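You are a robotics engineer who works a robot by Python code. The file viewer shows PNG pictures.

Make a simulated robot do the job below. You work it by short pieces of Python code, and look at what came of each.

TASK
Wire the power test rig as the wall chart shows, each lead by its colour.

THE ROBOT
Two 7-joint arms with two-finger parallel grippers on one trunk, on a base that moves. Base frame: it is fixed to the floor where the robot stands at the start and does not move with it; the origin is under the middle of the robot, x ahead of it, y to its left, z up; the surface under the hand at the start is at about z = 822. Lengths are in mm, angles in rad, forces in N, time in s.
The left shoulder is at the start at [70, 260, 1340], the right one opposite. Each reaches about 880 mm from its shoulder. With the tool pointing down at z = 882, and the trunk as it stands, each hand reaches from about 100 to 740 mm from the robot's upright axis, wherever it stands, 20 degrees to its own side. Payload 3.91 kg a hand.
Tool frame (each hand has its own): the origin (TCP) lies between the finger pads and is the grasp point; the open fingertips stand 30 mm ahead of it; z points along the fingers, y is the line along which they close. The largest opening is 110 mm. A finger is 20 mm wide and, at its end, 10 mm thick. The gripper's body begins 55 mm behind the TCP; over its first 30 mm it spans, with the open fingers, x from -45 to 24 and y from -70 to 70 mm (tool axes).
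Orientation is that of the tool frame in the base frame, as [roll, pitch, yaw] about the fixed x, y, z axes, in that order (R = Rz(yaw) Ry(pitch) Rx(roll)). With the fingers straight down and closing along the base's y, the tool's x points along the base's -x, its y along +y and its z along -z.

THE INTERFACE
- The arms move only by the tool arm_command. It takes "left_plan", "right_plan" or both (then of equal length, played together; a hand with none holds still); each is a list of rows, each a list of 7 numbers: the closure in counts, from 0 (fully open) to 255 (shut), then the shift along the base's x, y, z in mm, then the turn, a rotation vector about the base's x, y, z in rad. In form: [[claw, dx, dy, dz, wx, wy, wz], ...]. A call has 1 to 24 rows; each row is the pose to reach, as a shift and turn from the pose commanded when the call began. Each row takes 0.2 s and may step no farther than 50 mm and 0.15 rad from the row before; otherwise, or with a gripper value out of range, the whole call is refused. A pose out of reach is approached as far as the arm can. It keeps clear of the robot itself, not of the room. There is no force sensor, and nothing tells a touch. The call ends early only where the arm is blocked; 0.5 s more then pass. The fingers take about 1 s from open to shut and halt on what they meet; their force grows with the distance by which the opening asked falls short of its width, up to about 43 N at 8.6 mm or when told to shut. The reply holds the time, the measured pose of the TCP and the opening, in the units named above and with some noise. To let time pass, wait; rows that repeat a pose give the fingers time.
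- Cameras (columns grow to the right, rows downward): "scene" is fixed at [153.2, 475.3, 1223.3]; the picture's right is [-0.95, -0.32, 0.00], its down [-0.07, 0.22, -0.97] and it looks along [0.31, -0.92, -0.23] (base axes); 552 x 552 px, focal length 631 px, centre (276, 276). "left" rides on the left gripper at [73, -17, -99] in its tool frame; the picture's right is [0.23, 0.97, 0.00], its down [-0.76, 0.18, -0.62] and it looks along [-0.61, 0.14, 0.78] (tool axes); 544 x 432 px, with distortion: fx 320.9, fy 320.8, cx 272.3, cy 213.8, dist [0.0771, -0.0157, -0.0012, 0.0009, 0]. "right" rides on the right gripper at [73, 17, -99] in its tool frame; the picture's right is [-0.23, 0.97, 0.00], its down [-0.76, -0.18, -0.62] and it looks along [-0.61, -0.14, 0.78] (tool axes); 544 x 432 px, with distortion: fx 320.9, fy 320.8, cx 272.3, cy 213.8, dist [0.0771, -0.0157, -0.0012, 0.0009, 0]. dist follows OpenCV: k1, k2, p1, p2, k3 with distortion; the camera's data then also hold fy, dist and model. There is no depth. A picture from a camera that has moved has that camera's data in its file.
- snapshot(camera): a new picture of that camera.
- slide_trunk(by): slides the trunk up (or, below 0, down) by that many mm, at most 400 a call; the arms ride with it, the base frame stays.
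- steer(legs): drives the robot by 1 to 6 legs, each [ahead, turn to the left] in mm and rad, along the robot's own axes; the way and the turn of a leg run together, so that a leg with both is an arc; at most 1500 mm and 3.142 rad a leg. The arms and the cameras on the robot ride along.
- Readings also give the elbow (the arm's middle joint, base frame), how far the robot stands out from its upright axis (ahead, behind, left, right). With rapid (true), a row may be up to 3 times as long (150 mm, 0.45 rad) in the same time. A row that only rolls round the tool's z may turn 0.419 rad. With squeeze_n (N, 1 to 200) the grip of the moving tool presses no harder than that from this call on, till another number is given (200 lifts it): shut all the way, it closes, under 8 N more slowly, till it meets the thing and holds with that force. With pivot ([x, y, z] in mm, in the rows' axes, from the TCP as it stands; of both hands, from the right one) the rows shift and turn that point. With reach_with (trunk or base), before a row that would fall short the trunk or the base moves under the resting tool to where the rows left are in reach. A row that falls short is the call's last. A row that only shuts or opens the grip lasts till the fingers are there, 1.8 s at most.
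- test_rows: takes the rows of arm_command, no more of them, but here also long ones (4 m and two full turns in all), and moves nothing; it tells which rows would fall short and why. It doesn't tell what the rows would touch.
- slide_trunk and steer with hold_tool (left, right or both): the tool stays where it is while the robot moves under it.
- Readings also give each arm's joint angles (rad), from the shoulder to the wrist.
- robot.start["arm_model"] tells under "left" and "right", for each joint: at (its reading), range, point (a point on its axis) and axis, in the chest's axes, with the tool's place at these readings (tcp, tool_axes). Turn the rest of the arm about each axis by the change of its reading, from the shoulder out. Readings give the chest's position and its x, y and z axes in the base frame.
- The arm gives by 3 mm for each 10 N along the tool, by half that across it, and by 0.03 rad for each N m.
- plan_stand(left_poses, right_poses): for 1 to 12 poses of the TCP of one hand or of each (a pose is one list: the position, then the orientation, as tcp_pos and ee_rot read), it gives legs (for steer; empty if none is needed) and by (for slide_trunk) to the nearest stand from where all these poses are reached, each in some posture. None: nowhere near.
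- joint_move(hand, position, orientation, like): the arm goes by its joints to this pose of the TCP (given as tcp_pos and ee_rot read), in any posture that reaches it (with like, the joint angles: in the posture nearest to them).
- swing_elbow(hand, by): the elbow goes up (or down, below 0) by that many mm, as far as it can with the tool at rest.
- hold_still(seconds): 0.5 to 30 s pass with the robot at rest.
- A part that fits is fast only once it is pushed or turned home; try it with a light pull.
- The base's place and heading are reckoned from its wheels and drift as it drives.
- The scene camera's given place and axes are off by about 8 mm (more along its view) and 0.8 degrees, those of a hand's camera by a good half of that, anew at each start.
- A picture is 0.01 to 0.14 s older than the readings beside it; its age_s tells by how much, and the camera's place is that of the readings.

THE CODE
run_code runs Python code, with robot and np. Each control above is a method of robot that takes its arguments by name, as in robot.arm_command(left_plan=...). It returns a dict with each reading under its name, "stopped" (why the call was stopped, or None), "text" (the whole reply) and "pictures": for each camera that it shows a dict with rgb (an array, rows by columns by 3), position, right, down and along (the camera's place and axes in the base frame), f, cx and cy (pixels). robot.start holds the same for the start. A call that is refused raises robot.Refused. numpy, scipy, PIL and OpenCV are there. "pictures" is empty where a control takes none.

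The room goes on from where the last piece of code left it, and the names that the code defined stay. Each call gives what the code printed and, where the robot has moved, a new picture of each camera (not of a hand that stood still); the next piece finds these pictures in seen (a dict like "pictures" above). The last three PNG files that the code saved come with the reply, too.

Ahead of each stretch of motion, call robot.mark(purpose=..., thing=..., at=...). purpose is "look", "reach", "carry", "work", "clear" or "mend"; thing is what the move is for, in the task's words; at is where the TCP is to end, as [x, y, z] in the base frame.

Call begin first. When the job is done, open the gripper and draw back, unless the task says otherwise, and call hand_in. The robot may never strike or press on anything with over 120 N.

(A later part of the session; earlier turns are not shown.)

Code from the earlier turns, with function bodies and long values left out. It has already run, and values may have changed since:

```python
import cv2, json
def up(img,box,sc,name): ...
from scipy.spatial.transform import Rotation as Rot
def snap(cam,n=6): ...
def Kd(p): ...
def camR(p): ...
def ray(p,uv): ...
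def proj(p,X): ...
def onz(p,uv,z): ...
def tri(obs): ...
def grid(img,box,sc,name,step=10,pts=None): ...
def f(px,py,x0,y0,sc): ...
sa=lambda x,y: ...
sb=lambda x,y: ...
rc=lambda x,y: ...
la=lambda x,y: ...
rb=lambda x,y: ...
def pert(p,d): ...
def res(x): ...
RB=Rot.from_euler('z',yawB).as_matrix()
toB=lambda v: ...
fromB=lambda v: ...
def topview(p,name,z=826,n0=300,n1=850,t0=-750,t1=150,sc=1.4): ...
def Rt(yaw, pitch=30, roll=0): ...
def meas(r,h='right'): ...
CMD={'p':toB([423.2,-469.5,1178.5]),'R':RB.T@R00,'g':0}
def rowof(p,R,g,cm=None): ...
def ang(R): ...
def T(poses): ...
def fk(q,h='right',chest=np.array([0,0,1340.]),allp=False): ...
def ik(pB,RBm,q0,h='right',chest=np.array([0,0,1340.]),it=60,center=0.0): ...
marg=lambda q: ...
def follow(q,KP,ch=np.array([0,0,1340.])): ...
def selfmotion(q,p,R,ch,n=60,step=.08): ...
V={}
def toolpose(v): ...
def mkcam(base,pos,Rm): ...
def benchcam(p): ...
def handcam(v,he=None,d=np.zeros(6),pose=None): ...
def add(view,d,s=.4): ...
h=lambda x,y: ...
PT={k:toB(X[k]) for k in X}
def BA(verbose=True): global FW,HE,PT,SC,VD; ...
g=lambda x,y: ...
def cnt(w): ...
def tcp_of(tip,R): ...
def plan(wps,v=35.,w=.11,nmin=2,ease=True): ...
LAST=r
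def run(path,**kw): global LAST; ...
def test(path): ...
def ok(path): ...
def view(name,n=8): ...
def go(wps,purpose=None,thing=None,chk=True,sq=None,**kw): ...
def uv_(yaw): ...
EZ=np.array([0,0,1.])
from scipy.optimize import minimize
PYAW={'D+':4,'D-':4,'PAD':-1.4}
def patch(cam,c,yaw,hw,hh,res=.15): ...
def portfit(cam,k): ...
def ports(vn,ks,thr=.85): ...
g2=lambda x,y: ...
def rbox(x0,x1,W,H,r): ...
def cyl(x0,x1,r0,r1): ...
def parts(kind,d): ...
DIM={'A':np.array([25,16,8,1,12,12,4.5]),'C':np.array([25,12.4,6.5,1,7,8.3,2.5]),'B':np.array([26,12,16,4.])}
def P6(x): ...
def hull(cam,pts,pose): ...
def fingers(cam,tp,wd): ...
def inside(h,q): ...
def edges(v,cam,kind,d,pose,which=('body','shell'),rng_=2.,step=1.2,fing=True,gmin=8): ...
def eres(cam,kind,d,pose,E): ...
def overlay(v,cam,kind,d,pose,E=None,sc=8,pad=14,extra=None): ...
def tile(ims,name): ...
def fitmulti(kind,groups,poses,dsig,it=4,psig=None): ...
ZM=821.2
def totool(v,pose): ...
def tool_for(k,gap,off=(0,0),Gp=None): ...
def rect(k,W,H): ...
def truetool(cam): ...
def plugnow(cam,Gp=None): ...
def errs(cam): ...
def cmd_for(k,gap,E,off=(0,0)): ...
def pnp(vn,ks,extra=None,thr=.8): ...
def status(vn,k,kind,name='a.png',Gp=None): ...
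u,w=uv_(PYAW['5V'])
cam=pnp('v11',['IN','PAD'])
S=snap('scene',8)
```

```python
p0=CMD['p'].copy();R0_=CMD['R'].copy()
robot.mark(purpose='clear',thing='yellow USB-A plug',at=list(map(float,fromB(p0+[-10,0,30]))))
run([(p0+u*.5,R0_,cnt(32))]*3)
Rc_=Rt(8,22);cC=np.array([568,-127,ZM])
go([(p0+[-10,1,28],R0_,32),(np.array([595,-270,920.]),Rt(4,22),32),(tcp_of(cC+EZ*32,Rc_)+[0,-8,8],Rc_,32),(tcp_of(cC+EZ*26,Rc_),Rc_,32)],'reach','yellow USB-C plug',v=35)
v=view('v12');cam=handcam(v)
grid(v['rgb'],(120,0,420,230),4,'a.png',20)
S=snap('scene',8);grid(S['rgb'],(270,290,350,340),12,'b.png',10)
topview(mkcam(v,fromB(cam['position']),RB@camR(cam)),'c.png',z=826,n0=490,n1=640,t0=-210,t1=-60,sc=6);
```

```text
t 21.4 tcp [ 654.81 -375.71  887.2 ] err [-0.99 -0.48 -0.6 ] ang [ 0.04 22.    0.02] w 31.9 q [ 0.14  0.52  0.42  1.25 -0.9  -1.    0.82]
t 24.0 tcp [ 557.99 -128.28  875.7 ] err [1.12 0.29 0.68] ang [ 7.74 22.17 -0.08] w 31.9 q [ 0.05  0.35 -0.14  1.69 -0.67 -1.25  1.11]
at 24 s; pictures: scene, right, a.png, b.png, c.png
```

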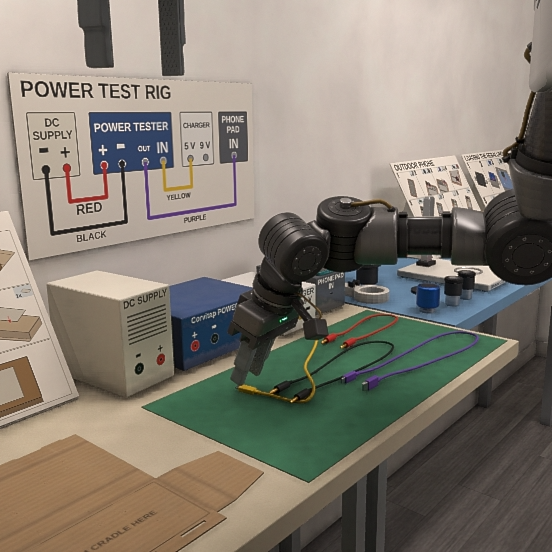

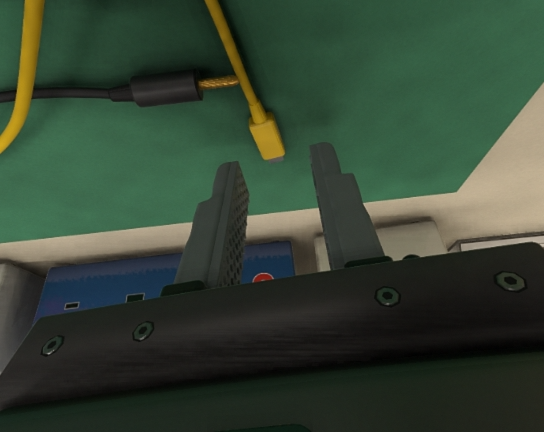

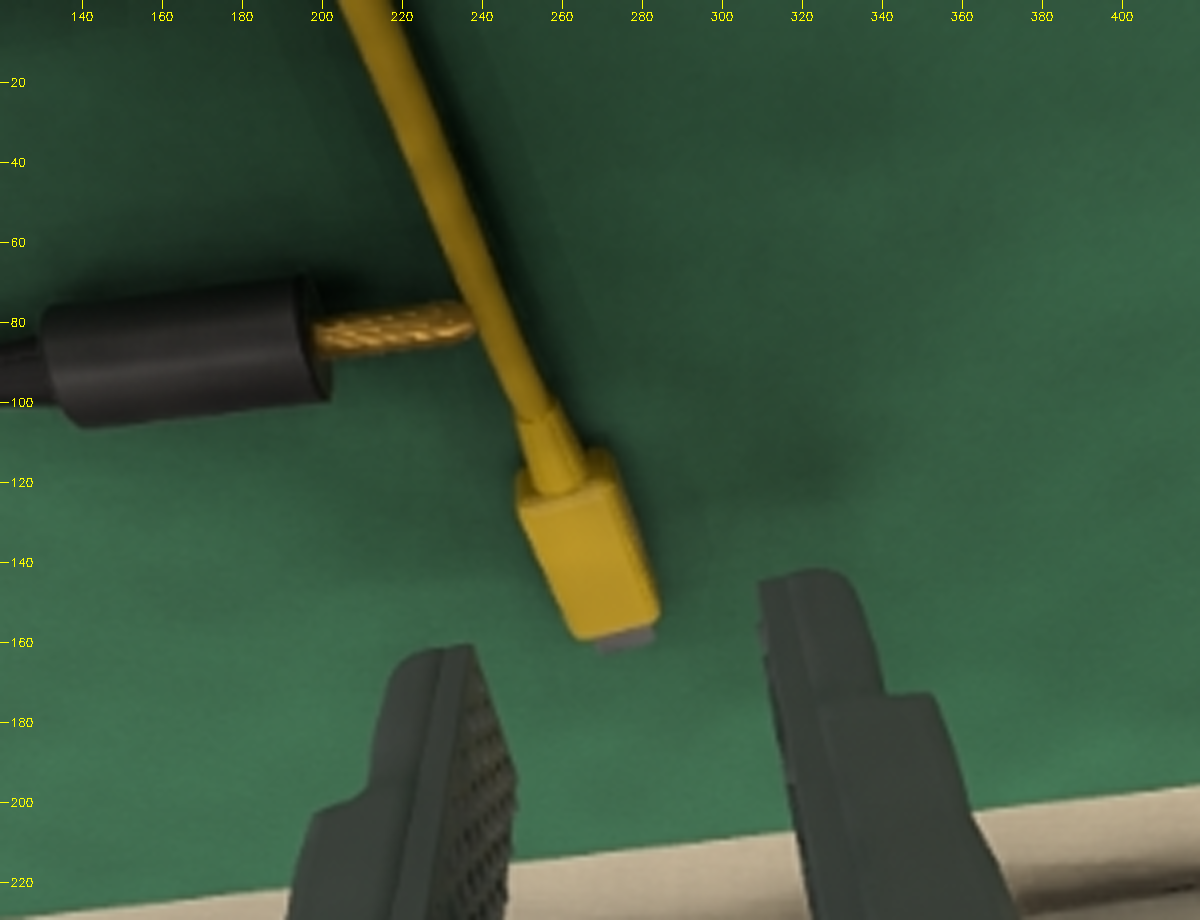

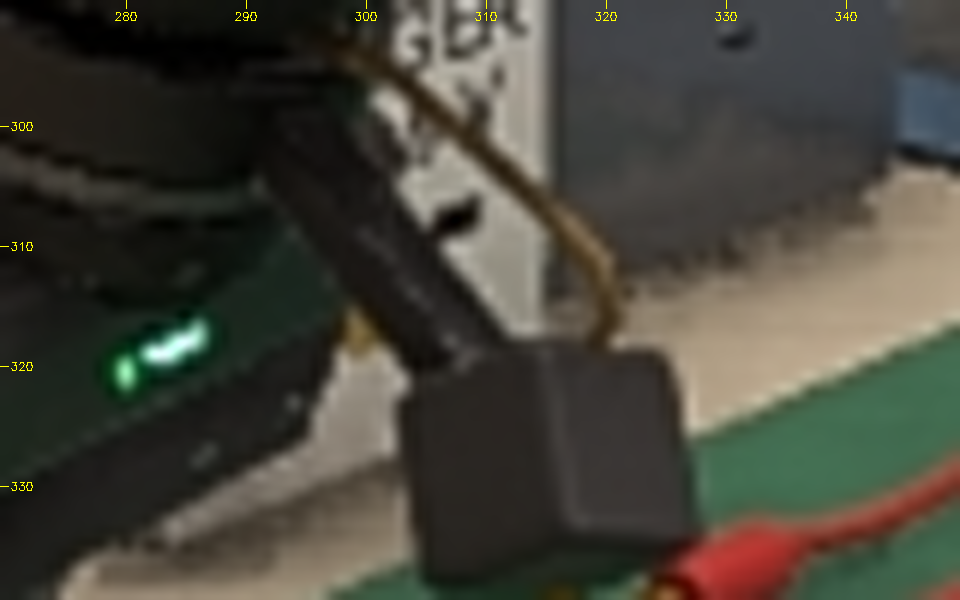

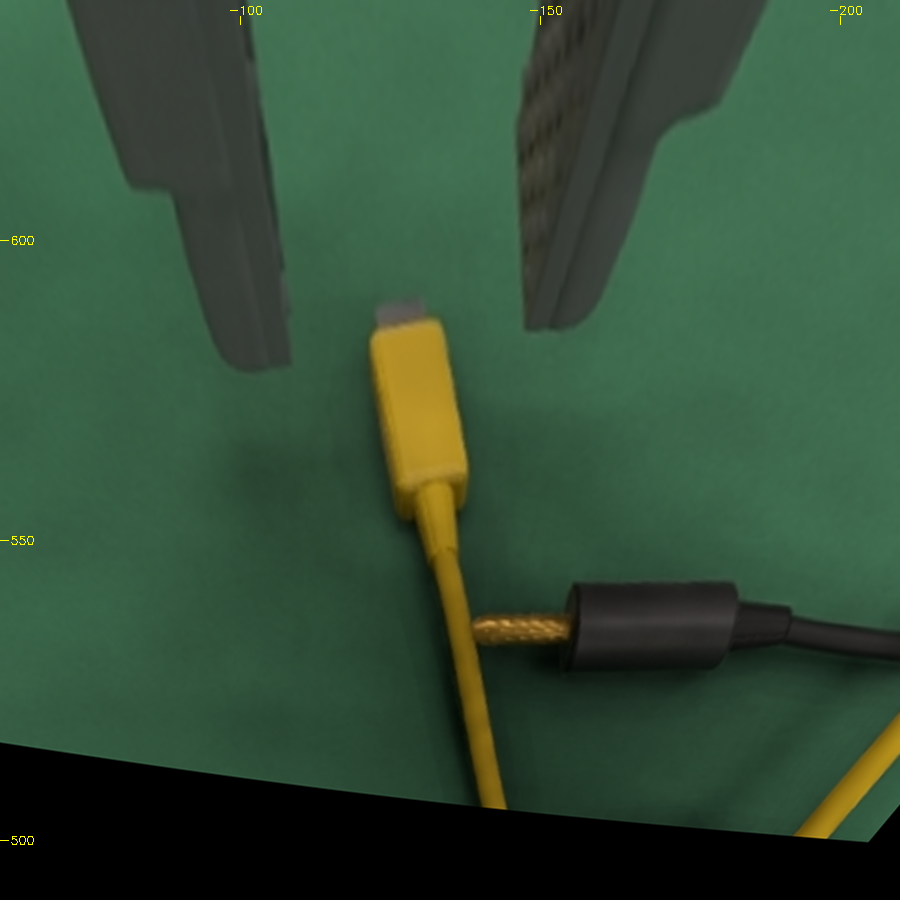

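```python
dC,ps,ims=fitmulti('C',[['v12']],[[583.5,-127.3,ZM+3.5,9.5,0,0]],np.array([.5,.7,.5,.3,1,.5,.3]),psig=[3,3,.3,5,1,5])
print(dC,ps);tile(ims,'a.png')
yw=ps[0][3];u,w=uv_(yw);Rg=Rt(yw,22);c=np.r_[ps[0][:2],ZM]-u*14.5
go([(tcp_of(c+EZ*12,Rg),Rg,28),(tcp_of(c+EZ*4.0,Rg),Rg,26)],'reach','yellow USB-C plug',v=8)
view('v13',4)
run([(CMD['p'],CMD['R'],255)])
v=view('v14',6)
tile([cv2.resize(V[n]['rgb'][120:230,215:335],None,fx=5,fy=5,interpolation=cv2.INTER_CUBIC) for n in('v13','v14')],'b.png')
```

```text
[26.49 12.08  7.41  1.69  6.17  8.27  2.37] [[ 584.12 -127.67  824.73    9.81    0.01   -0.69]]
t 25.0 tcp [ 559.4  -132.45  852.6 ] err [ 0.64 -0.4  -0.42] ang [ 9.59 22.12 -0.03] w 26.0 q [ 0.05  0.4  -0.21  1.62 -0.58 -1.16  1.07]
t 25.8 tcp [ 559.28 -132.71  852.5 ] err [ 0.53 -0.66 -0.52] ang [ 9.65 22.29 -0.03] w 11.2 q [ 0.05  0.4  -0.21  1.62 -0.58 -1.16  1.07]
at 26 s; pictures: scene, right, a.png, b.png
```

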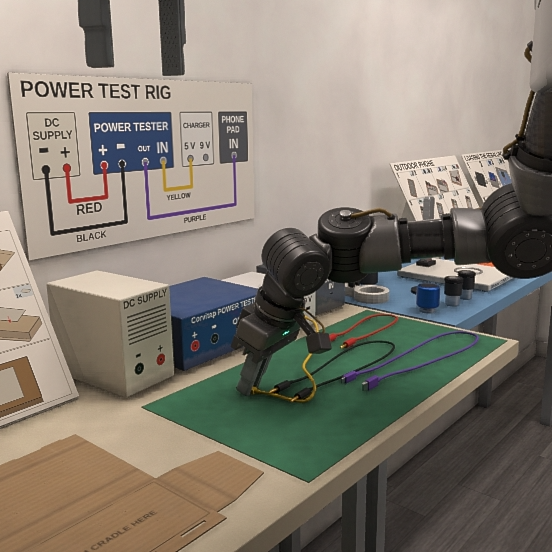

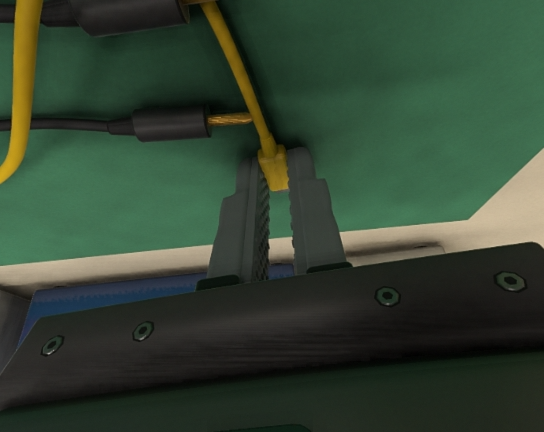

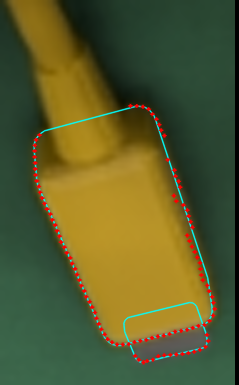

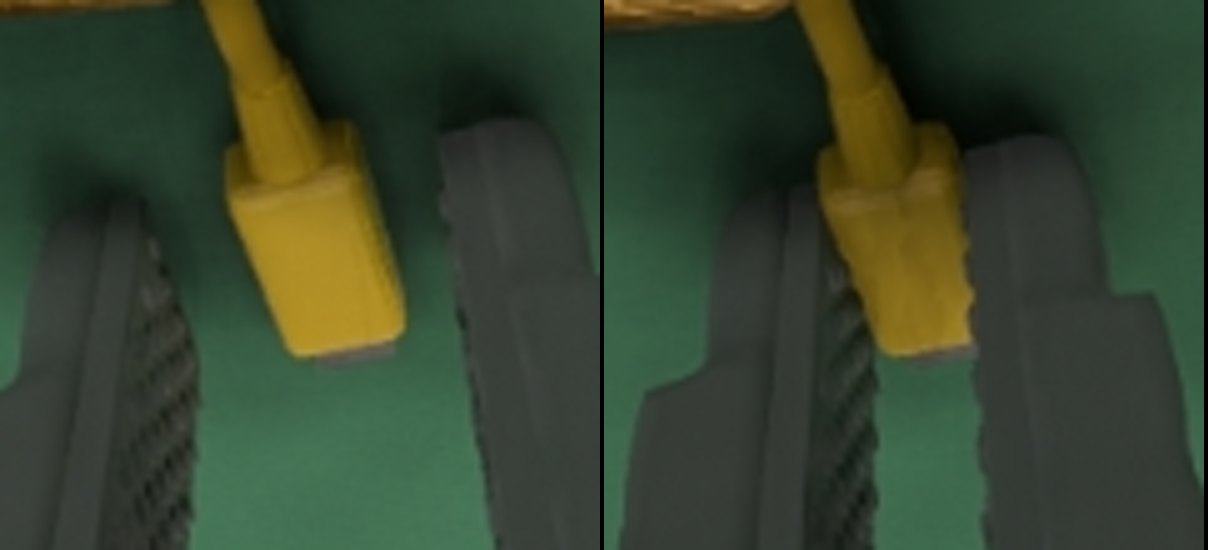

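```python
def avgpose(ns):
    T_=[toolpose(V[n]) for n in ns];tp=(np.mean([t[0] for t in T_],0),Rot.from_matrix([t[1] for t in T_]).mean().as_matrix())
    print([ (t[0]-V[ns[0]]['cmd']['p']).round(2) for t in T_])
    for n in ns: V[n]['tp']=tp
    return tp
avgpose(['v13','v14'])
DIM['C']=np.array([26.2,12.2,7.2,1.7,6.2,8.3,2.4])
dC,ps,ims=fitmulti('C',[['v12'],['v13'],['v14']],[[584.1,-127.7,ZM+3.6,9.8,0,0]]*3,np.array([.3,.3,.3,.2,.5,.3,.3]),psig=[3,3,.15,5,.5,3])
print(dC);print(ps);tile(ims,'a.png')
G=totool(V['v14'],P6(ps[2]));print(G[0],Rot.from_matrix(Rt(0,22)@G[1]).as_euler('ZYX',degrees=True))
grid(V['v14']['rgb'],(440,190,500,250),8,'b.png',10,[proj(handcam(V['v14']),PT['matFL'])])
for n in ['v7','v8','v9','v11','v12','v13','v14']: print(n,meas(V[n]['rd'])[0]-V[n]['cmd']['p'],2*toolpose(V[n])[0]-meas(V[n]['rd'])[0]-V[n]['cmd']['p'])
```

```text
[array([ 0.96, -0.31,  0.2 ]), array([ 0.84, -0.62,  0.14])]
[26.39 12.17  7.58  1.71  6.12  8.29  2.33]
[[ 584.01 -127.64  824.79    9.84    0.09   -0.59]
 [ 583.67 -127.43  824.84   10.39    0.08    0.36]
 [ 583.62 -128.1   824.78   11.06   -0.15    0.65]]
[-11.78   0.38  35.51] [1.45 0.42 0.69]
v7 [-0.56 -1.04  0.13] [ 0.6  -0.41 -0.23]
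v8 [-2.62 -0.85 -0.3 ] [-1.18  0.56 -1.26]
v9 [-3.15 -0.87 -0.  ] [-3.03 -1.05 -0.68]
v11 [ 0.44  0.73 -0.4 ] [ 1.23  0.16 -0.49]
v12 [1.12 0.29 0.68] [ 1.24  0.13 -0.24]
v13 [ 0.64 -0.4  -0.42] [ 1.29 -0.23  0.81]
v14 [ 0.53 -0.66 -0.52] [ 1.16 -0.57  0.79]
at 26 s; pictures: a.png, b.png
```

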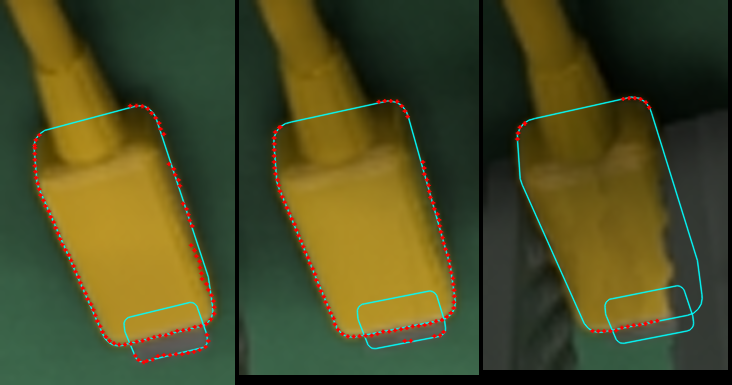

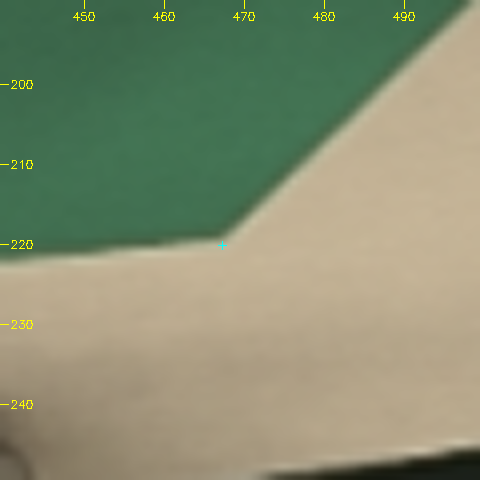

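```python
DIM['C']=dC
pc=P6(ps[2]);G=totool(V['v14'],(pc[0]+[-.15,0,.15],pc[1]));G=(G[0]*[1,.6,1],Rt(0,22.2).T)
pp,Rp=tool_for('IN',19)
p0=CMD['p'].copy()
go([(p0+[-8,20,18],Rg,0),(p0+[-8,20,70],Rt(9,22),0),(np.array([590,-190,940.]),Rt(5,22),0),(np.array([630,-280,905.]),Rt(1,22),0),(pp+[-9,-1,1],Rp,0),(pp,Rp,0)],'carry','yellow USB-C plug',v=26)
v=view('v15')
grid(v['rgb'],(150,60,420,280),4,'b.png',20)
cam=pnp('v15',['T-','OUT']);status('v15','IN','C')
```

```text
t 29.3 tcp [ 659.94 -301.67  887.7 ] err [2.34 0.35 0.64] ang [-0.12 22.    0.03] w 11.2 q [ 0.17  0.38  0.38  1.35 -0.78 -1.15  0.76]
pnp [-0.93 -0.14  0.45  0.02  0.01  0.09] [ 0.2 -0.1 -0.3  0.1]
tool err [0.98 0.31 0.99] tip-port [-12.04   0.42   0.85] gap 18.15 plug ypr [ 0.18 -0.26  0.02]
at 30 s; pictures: scene, right, b.png, a.png
```

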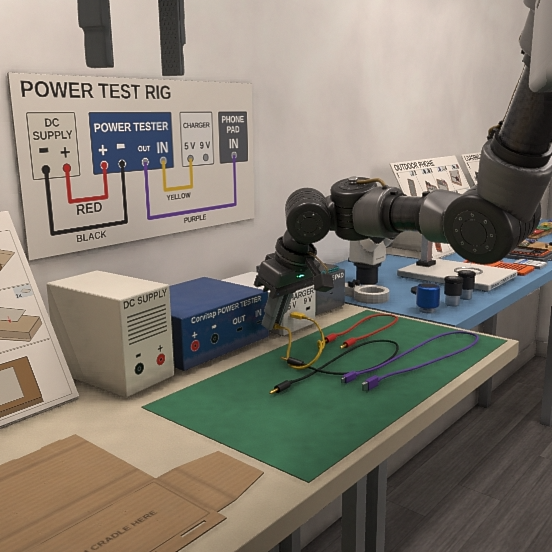

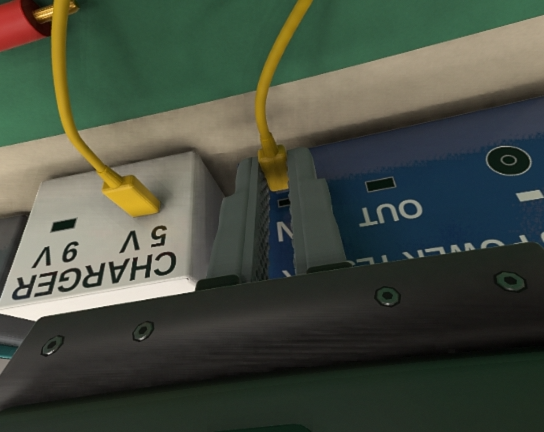

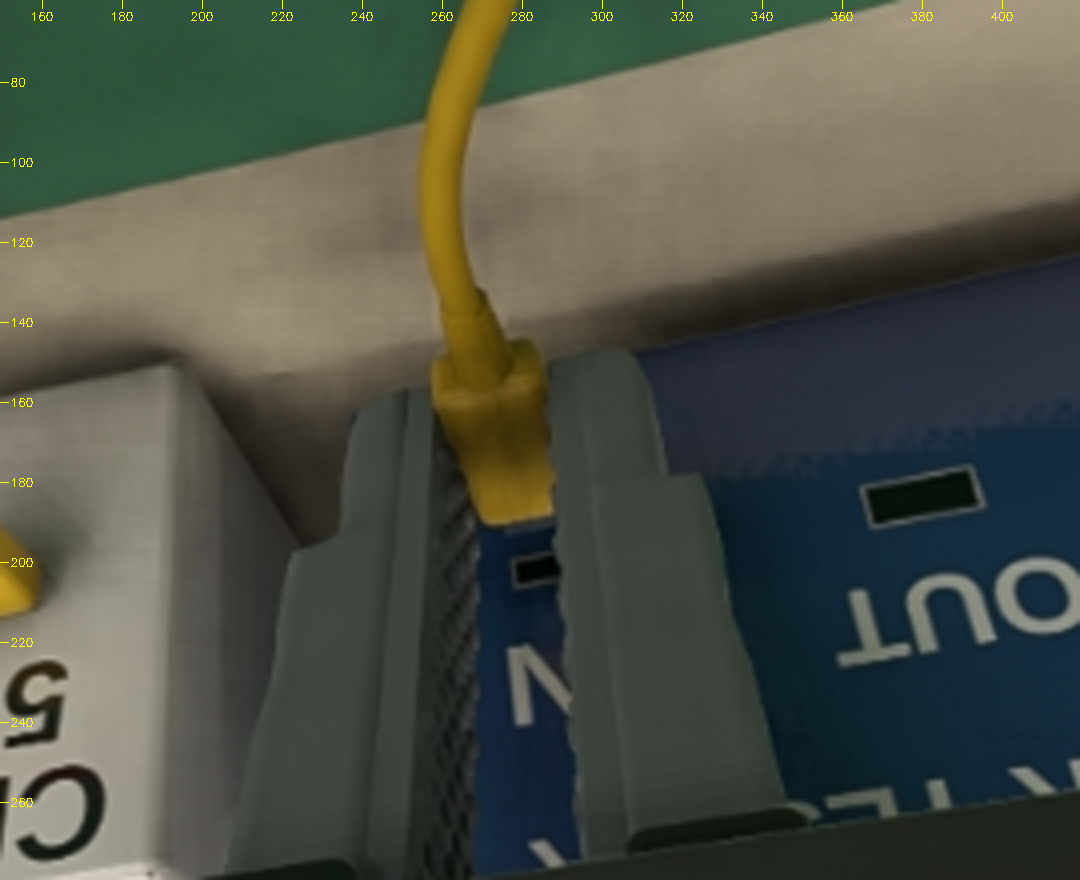

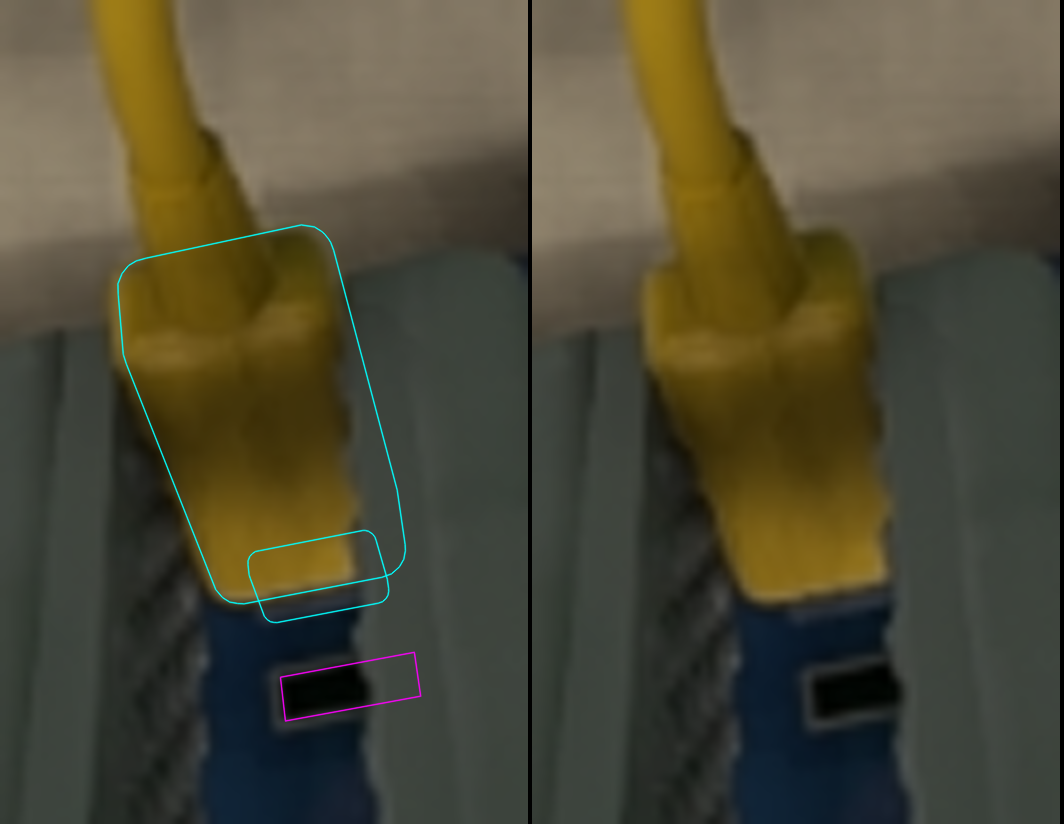

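```python
S=snap('scene',8);grid(S['rgb'],(250,295,410,405),7,'b.png',10)
E=errs(VD['v15']);E=(E[0]*[.7,1,1],np.eye(3))
pp,Rp=cmd_for('IN',8.5,E)
go([(pp,Rp,0)],'carry','yellow USB-C plug',v=4)
v=view('v16');cam=pnp('v16',['T-','OUT']);status('v16','IN','C');print(portfit(cam,'9V'))
```

```text
t 30.8 tcp [ 667.08 -302.12  885.1 ] err [-0.34  0.25 -0.97] ang [-0.01 22.    0.03] w 11.2 q [ 0.2   0.39  0.36  1.31 -0.75 -1.13  0.74]
weak T- 0.6897424459457397
pnp [ 0.02  0.22  0.12  0.01 -0.    0.  ] [0. 0.]
tool err [ 1.23  0.13 -0.88] tip-port [-1.95 -0.08 -1.99] gap 8.06 plug ypr [ 0.19 -0.23  0.01]
(array([ 48.37, 220.27]), array([1.82, 0.45]), np.float64(0.9963261485099792))
at 31 s; pictures: scene, right, b.png, a.png
```

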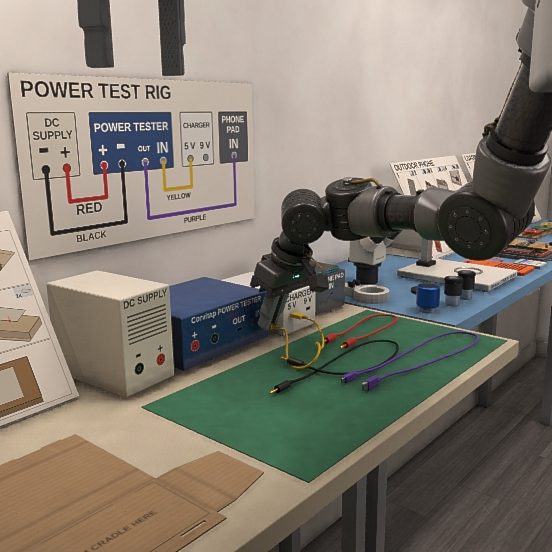

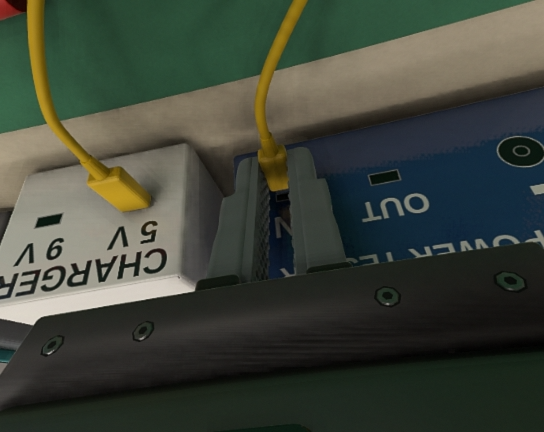

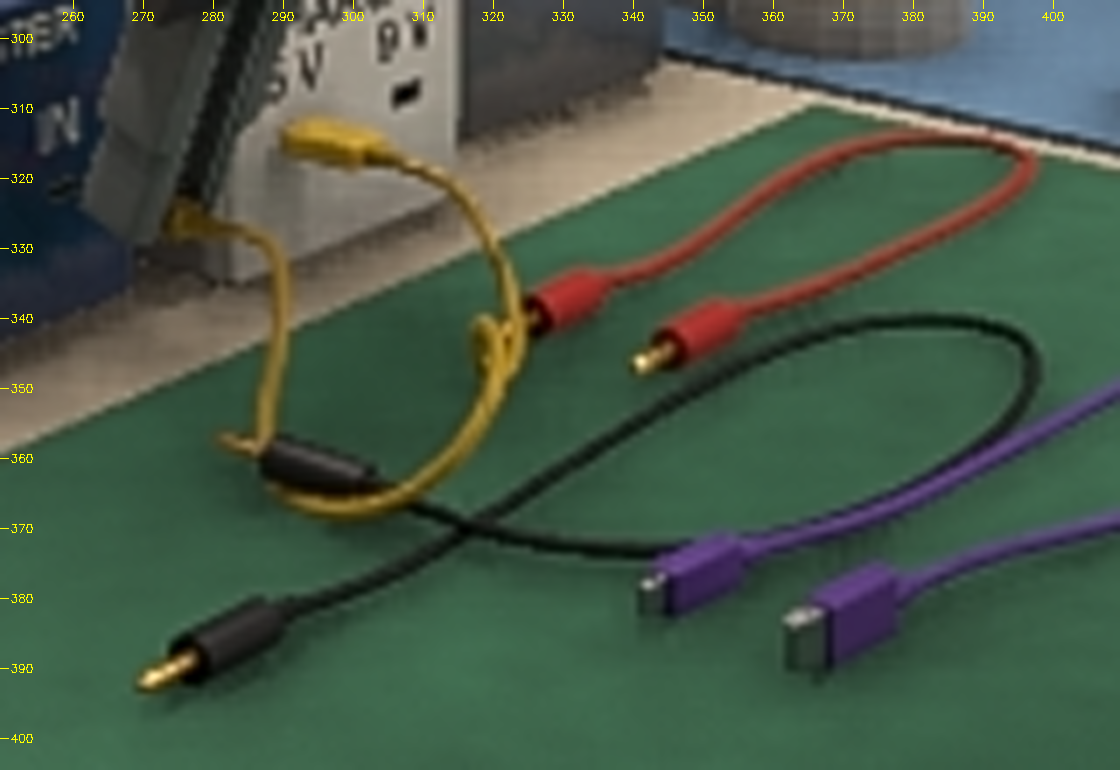

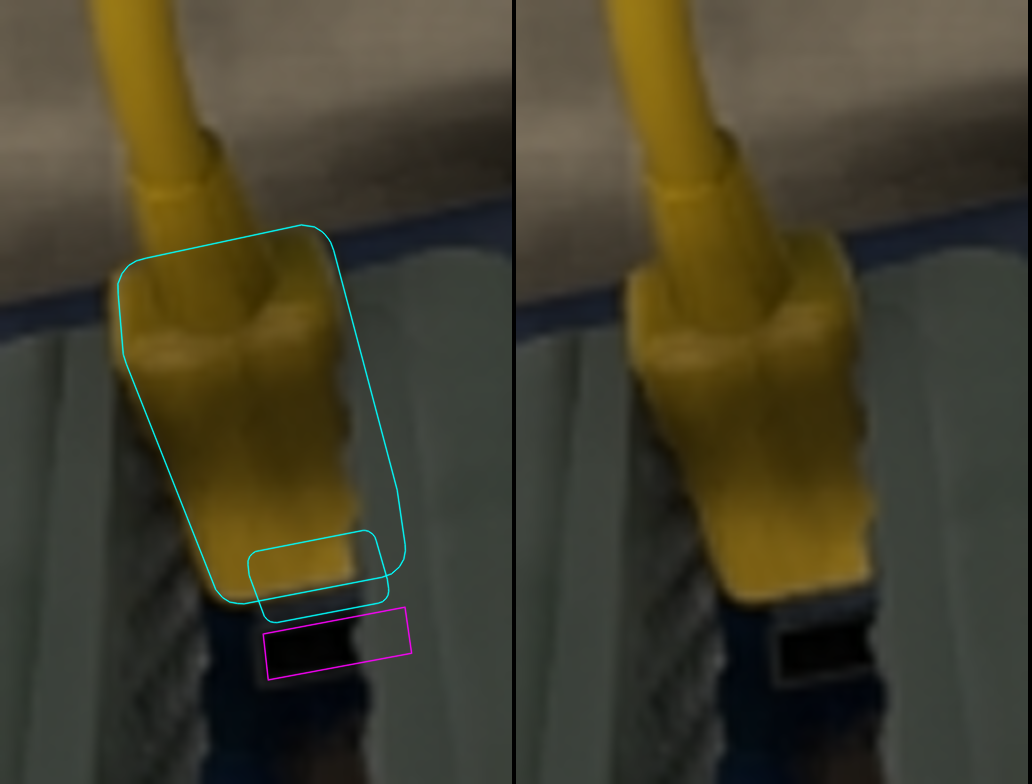

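```python
def portfit(cam,k,rad=None):
    yaw=PYAW.get(k,0);u,w=uv_(yaw);ban=k in('T+','T-','D+','D-')
    hw,hh=((rad or 10.5),)*2 if ban else ((9,5) if k in('OUT','5V','9V') else (7,4))
    def cost(d):
        im,a,b=patch(cam,PT[k]+d[0]*w+d[1]*EZ,yaw,hw,hh,.25)
        m=(a**2+b**2<hw**2) if ban else np.ones_like(a,bool)
        im=im.sum(2) if not ban else im
        A=im[m]-im[m].mean(0);B=im[::-1,::-1][m]-im[m].mean(0)
        return -(A*B).sum()/(A*A).sum()
    gs=[(a,b) for a in np.arange(-2,2.1,.5) for b in np.arange(-2,2.1,.5)]
    d0=np.array(min(gs,key=cost))
    s=minimize(cost,d0,method='Nelder-Mead',options=dict(xatol=.01,fatol=1e-4,initial_simplex=[d0,d0+[.3,0],d0+[0,.3]]))
    if ban and rad is None and -s.fun<.85: return portfit(cam,k,4.5)
    return proj(cam,PT[k]+s.x[0]*w+s.x[1]*EZ),s.x,-s.fun
# the charger may have slid a little: keep its later sightings apart
for n in('v12',): ports(n,['IN','OUT'])
cam=pnp('v16',['T-','OUT']);status('v16','IN','C')
for n in('v15','v16'): add(n,{'9Vb':portfit(VD[n],'9V')[0]},.25)
add('v9',{'9Vb':(194.29,203.26)},.25);add('v10',{'9Vb':(194.14,203.04)},.25);add('v11',{'9Vb':(194.06,203.04)},.25)
add('v14',{'matFL':(467.6,219.2)},.5)
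BA();print(PT['9Vb'])
status('v16','IN','C')
```

```text
v12 IN [ 71.42 305.24] [0.76 0.  ] 0.97
v12 OUT [134.59 297.46] [ 0.84 -0.14] 0.48
pnp [-0.39  0.13  0.4   0.05 -0.    0.03] [ 0.1  0.  -0.1 -0. ]
tool err [ 0.82  0.04 -0.61] tip-port [-2.36 -0.14 -1.72] gap 8.48 plug ypr [ 0.22 -0.23  0.05]
cost 33.3 n 159 HE [ 3.56 -1.71 -1.72 -0.04 -0.03 -0.07] sd [0.31 0.31 0.62 0.08 0.1  0.09] finger [-0.68 -0.15]
T+ [ 701.34 -148.27  858.57] [0.58 0.4  0.56] maxres 0.2
T- [ 701.3  -192.43  858.55] [0.49 0.37 0.56] maxres 0.3
OUT [ 701.19 -252.28  858.55] [0.45 0.3  0.55] maxres 0.2
IN [ 701.15 -302.07  858.65] [0.5  0.27 0.55] maxres 0.4
5V [ 681.05 -375.    859.17] [0.68 0.62 0.71] maxres 0.3
9V [ 681.45 -423.31  859.14] [0.7  0.67 0.72] maxres 0.3
PAD [ 707.68 -534.4   859.41] [0.85 0.85 0.72] maxres 0.3
matFL [654.72  -1.09 820.71] [0.84 0.49 0.72] maxres 0.7
matFR [ 655.32 -588.67  820.65] [0.88 0.94 0.85] maxres 0.3
D+ [697.54 -74.41 858.62] [0.88 0.39 0.66] maxres 0.3
D- [694.01 -30.61 858.63] [1.11 0.44 0.68] maxres 0.3
[ 683.04 -423.5   858.17]
tool err [ 1.31  0.02 -0.99] tip-port [-2.23 -0.06 -1.97] gap 8.35 plug ypr [ 0.15 -0.23  0.04]
at 31 s; pictures: a.png
```

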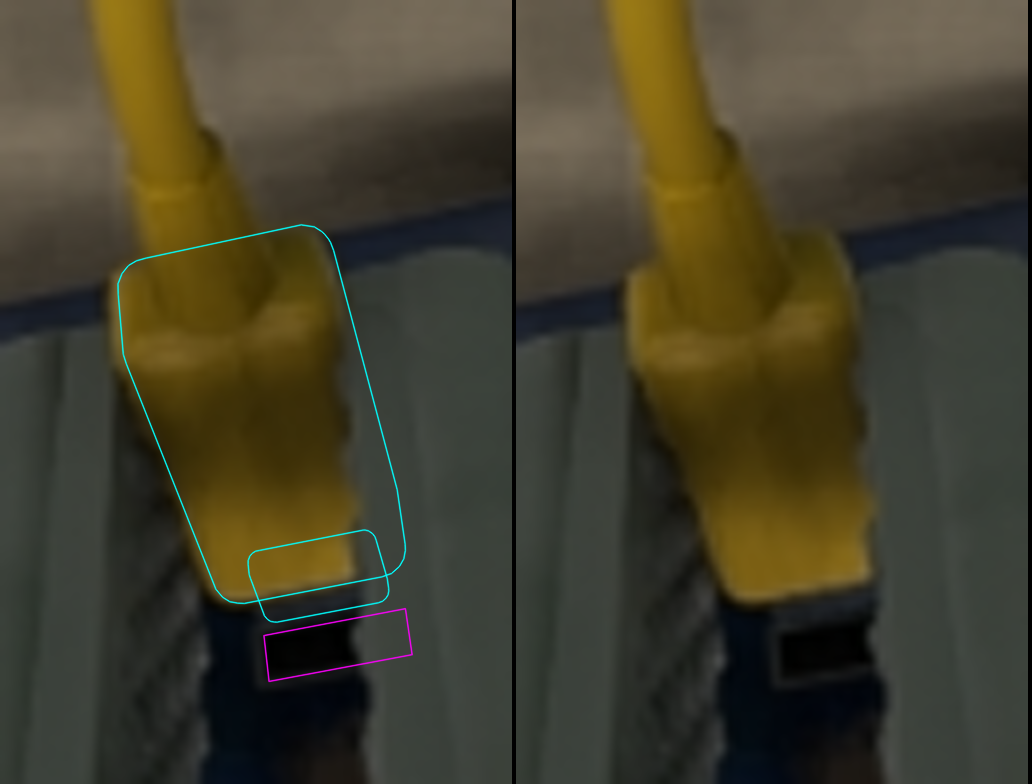

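```python
u,w=uv_(PYAW['IN'])
go([(CMD['p']+u*.9+EZ*1.9,CMD['R'],0)],'carry','yellow USB-C plug',v=4,nmin=2)
v=view('v17');cam=pnp('v17',['T-','OUT'],extra={'9Vb':portfit(handcam(v),'9V')[0]});status('v17','IN','C')
```

```text
t 31.7 tcp [ 669.59 -302.23  889.  ] err [1.27 0.15 1.03] ang [-0.12 22.    0.03] w 11.2 q [ 0.2   0.39  0.36  1.31 -0.76 -1.14  0.74]
pnp [-0.17 -0.09 -0.59  0.03  0.01  0.03] [ 0.  -0.1  0.  -0.1 -0.1  0.1]
tool err [ 0.91  0.13 -0.58] tip-port [-1.79  0.07  0.29] gap 7.91 plug ypr [ 0.17 -0.34  0.05]
at 32 s; pictures: scene, a.png
```

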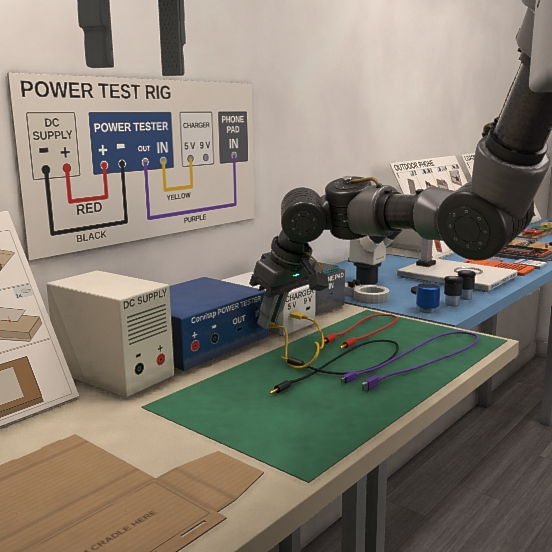

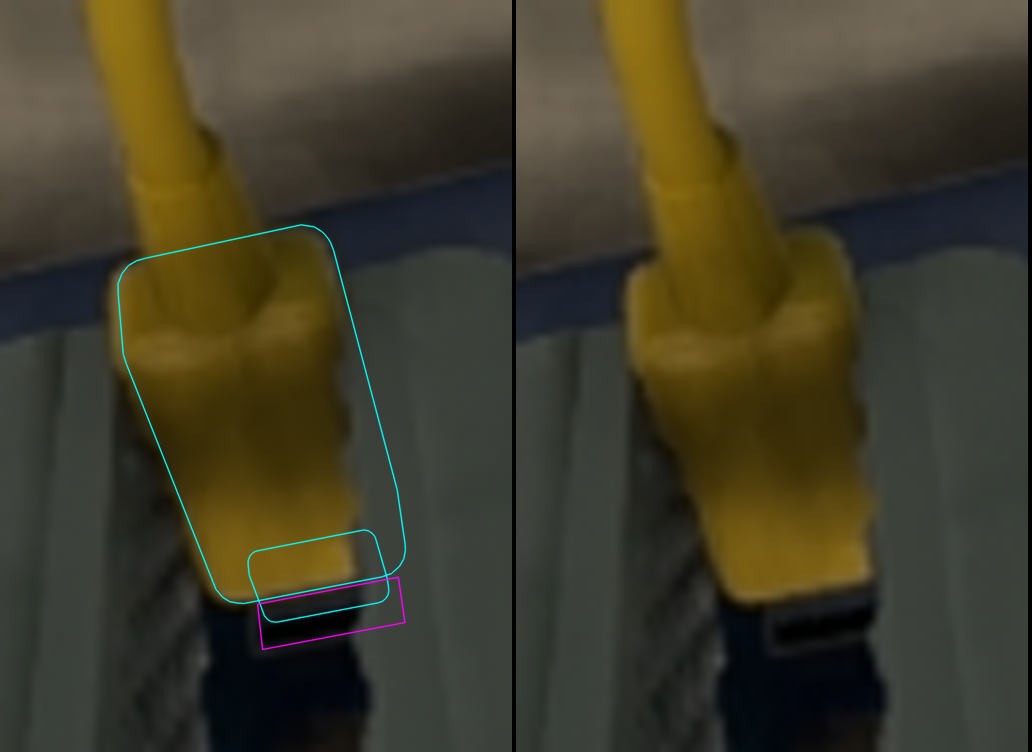

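```python
go([(CMD['p']+u*6,CMD['R'],0)],'work','yellow USB-C plug',v=2.5)
v=view('v18',6);cam=pnp('v18',['T-','OUT'],extra={'9Vb':portfit(handcam(v),'9V')[0]});status('v18','IN','C')
```

```text
t 32.7 tcp [ 670.57 -302.27  887.6 ] err [-3.75  0.13 -0.37] ang [-0.01 21.89  0.03] w 11.2 q [ 0.21  0.4   0.36  1.29 -0.75 -1.13  0.74]
pnp [ 0.12 -0.56  0.19  0.01 -0.   -0.07] [-0.  -0.  -0.   0.1  0.  -0.1]
tool err [-2.78 -0.59 -0.69] tip-port [ 0.53 -0.73  0.18] gap 5.59 plug ypr [ 0.11 -0.33 -0.  ]
at 33 s; pictures: scene, a.png
```

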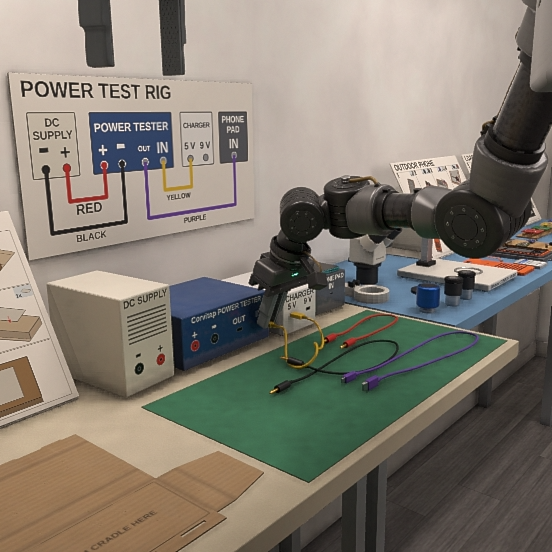

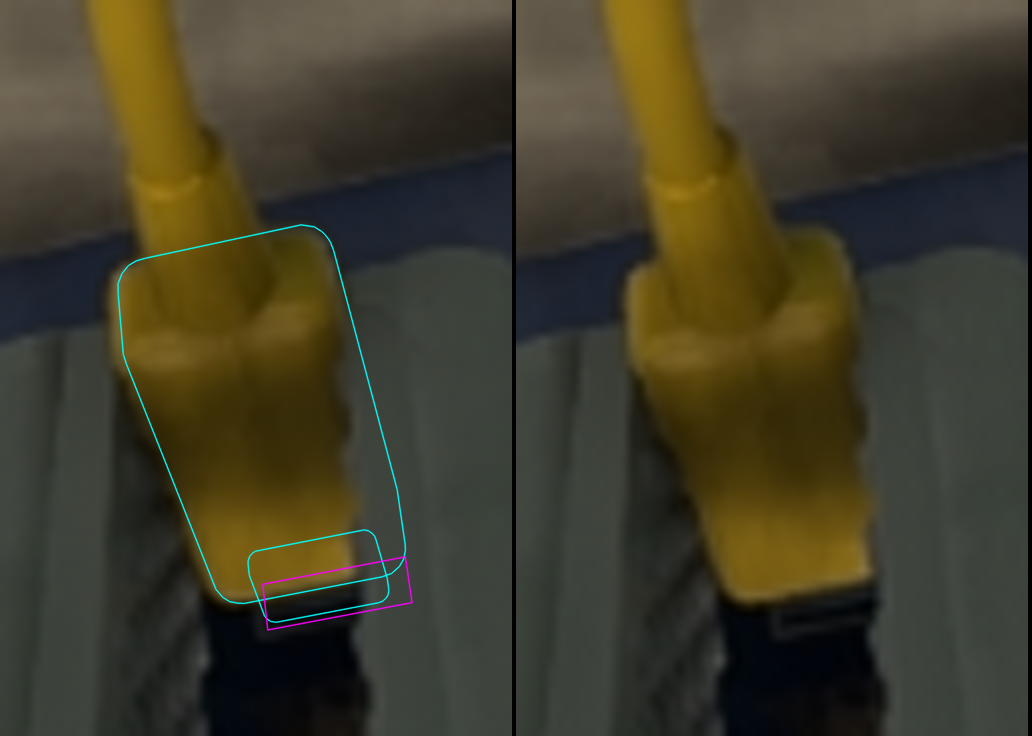

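```python
p0=CMD['p'].copy()
robot.mark(purpose='work',thing='yellow USB-C plug',at=list(map(float,fromB(p0+u*1+w*.7))))
run([(p0+u*a+w*b,CMD['R'],255) for a,b in[(-2.5,.3),(-3.2,.7),(-2,.75),(-.5,.75),(1,.75)]])
v=view('v19',6);cam=pnp('v19',['T-','OUT'],extra={'9Vb':portfit(handcam(v),'9V')[0]});status('v19','IN','C')
```

```text
t 34.0 tcp [ 672.79 -301.63  888.1 ] err [-2.53  0.02  0.13] ang [-0.03 21.89 -0.03] w 11.2 q [ 0.21  0.4   0.35  1.29 -0.75 -1.13  0.73]
pnp [-0.61 -0.48  0.    0.    0.01 -0.03] [-0.  -0.   0.   0.  -0.1 -0. ]
tool err [-2.76 -0.76 -0.73] tip-port [ 1.51 -0.2   0.11] gap 4.61 plug ypr [ 0.08 -0.4  -0.08]
at 34 s; pictures: scene, a.png
```

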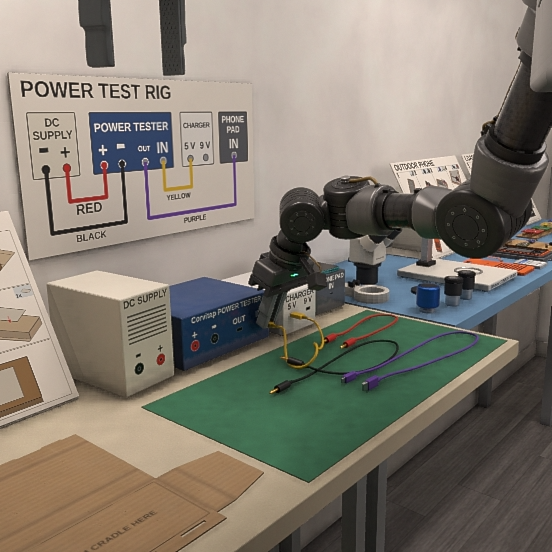

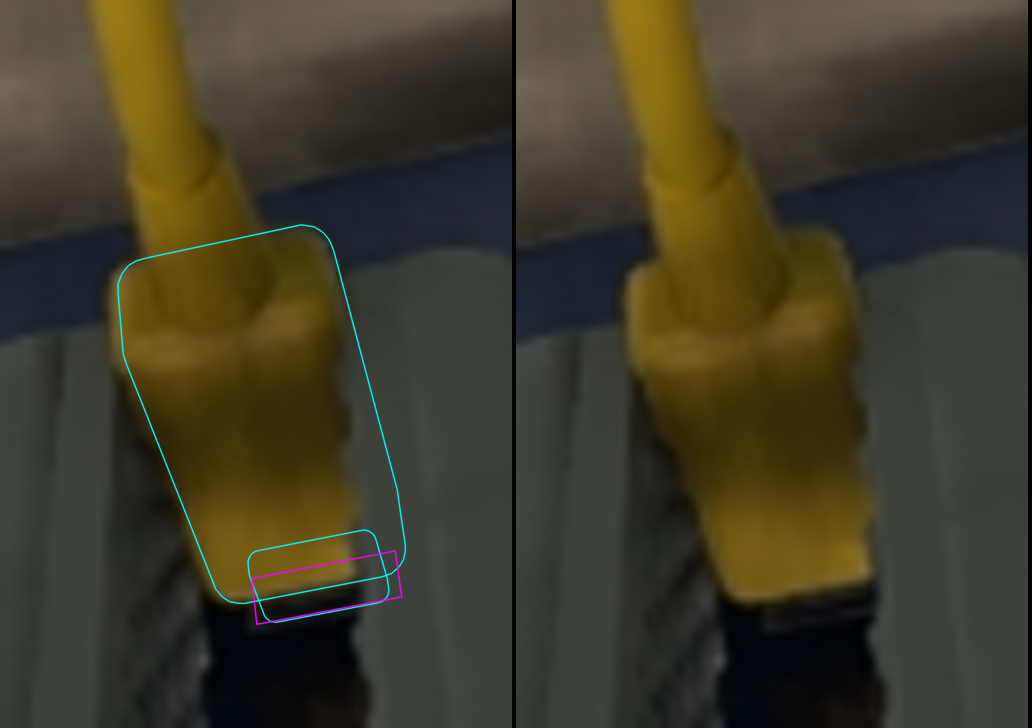

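```python
go([(CMD['p']+u*7.2,CMD['R'],0)],'work','yellow USB-C plug',v=2.5)
v=view('v20',6);cam=pnp('v20',['T-','OUT']);status('v20','IN','C');print(portfit(cam,'9V'),portfit(cam,'OUT'),proj(cam,PT['9Vb']))
```

```text
t 34.9 tcp [ 679.53 -302.13  887.2 ] err [-3.   -0.46 -0.77] ang [ 0.   21.6  -0.08] w 11.2 q [ 0.23  0.4   0.34  1.26 -0.74 -1.13  0.73]
pnp [-0.34  0.52  0.32  0.09  0.   -0.  ] [ 0.1  0.1 -0.1 -0.1]
tool err [-4.25 -0.28 -0.92] tip-port [ 7.12  0.32 -0.19] gap -1.01 plug ypr [ 0.13 -0.6  -0.04]
(array([ 34.43, 206.92]), array([ 2.34, -0.11]), np.float64(0.996451735496521)) (array([383.92, 163.13]), array([0.01, 0.08]), np.float64(0.9598634839057922)) [ 33.03 207.98]
at 35 s; pictures: scene, right, a.png
```

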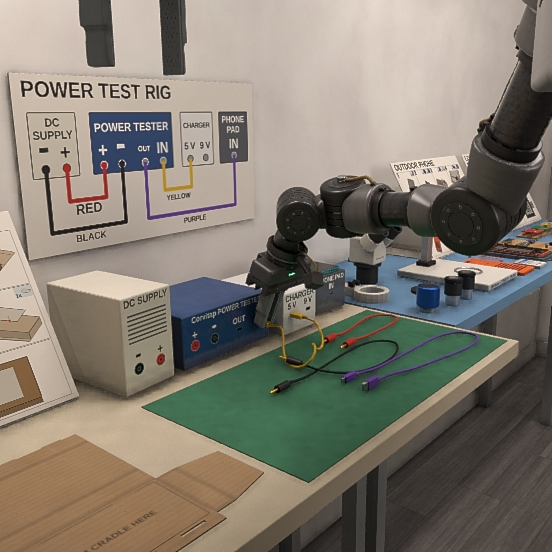

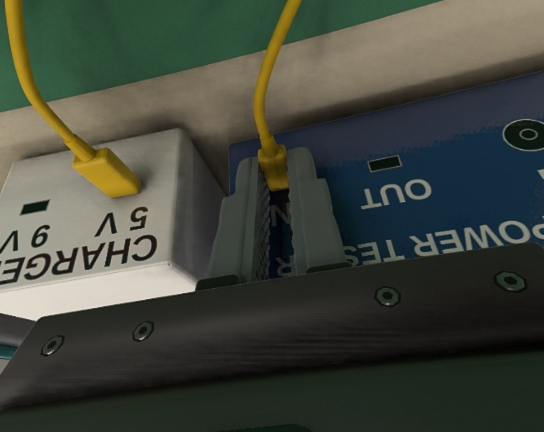

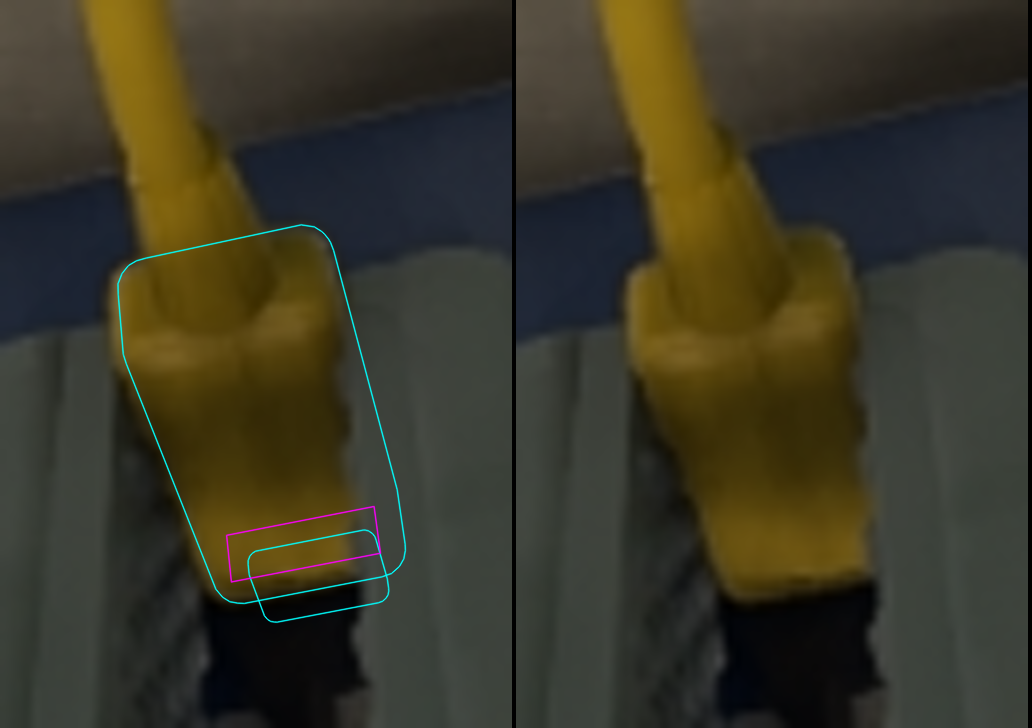

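```python
def press_pull(k,ks,thing,extra=2.,pull=6.6):
    u,w=uv_(PYAW[k]);v0=snap('right',4);v0['rd']=LAST;c0=handcam(v0);a=[portfit(c0,q)[0] for q in ks]
    go([(CMD['p']+u*extra,CMD['R'],0)],'work',thing,v=2.5,nmin=1)
    v1=view('pp1',4);b=[portfit(handcam(v1),q)[0] for q in ks]
    go([(CMD['p']-u*pull,CMD['R'],0)],'work',thing,v=4,nmin=2)
    v2=view('pp2',4);c=[portfit(handcam(v2),q)[0] for q in ks]
    J=[proj(c0,PT[q]-u)-proj(c0,PT[q]) for q in ks]
    print('px per mm of advance',np.array(J).round(1));print('press',(np.array(b)-a).round(2));print('pull',(np.array(c)-a).round(2))
press_pull('IN',['OUT','T-'],'yellow USB-C plug')
S=snap('scene',8);grid(S['rgb'],(250,295,410,405),7,'b.png',10)
topview(mkcam(S,fromB(SC['position']),RB@camR(SC)),'c.png',z=826,n0=420,n1=700,t0=-480,t1=-100,sc=3.2);
```

```text
t 35.5 tcp [ 679.   -302.98  886.8 ] err [-5.52 -1.3  -1.17] ang [-0.04 21.6  -0.19] w 11.2 q [ 0.24  0.41  0.34  1.25 -0.73 -1.13  0.72]
t 36.3 tcp [ 678.94 -303.11  886.5 ] err [ 1.02 -1.45 -1.47] ang [-0.27 22.29 -0.19] w 11.2 q [ 0.22  0.4   0.34  1.28 -0.72 -1.12  0.73]
px per mm of advance [[ 0.2 -1.3]
 [ 1.1 -1.6]]
press [[ 0.03 -0.34]
 [ 1.25 -1.17]]
pull [[-0.11 -0.68]
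 [ 1.41 -2.16]]
at 36 s; pictures: scene, b.png, c.png
```

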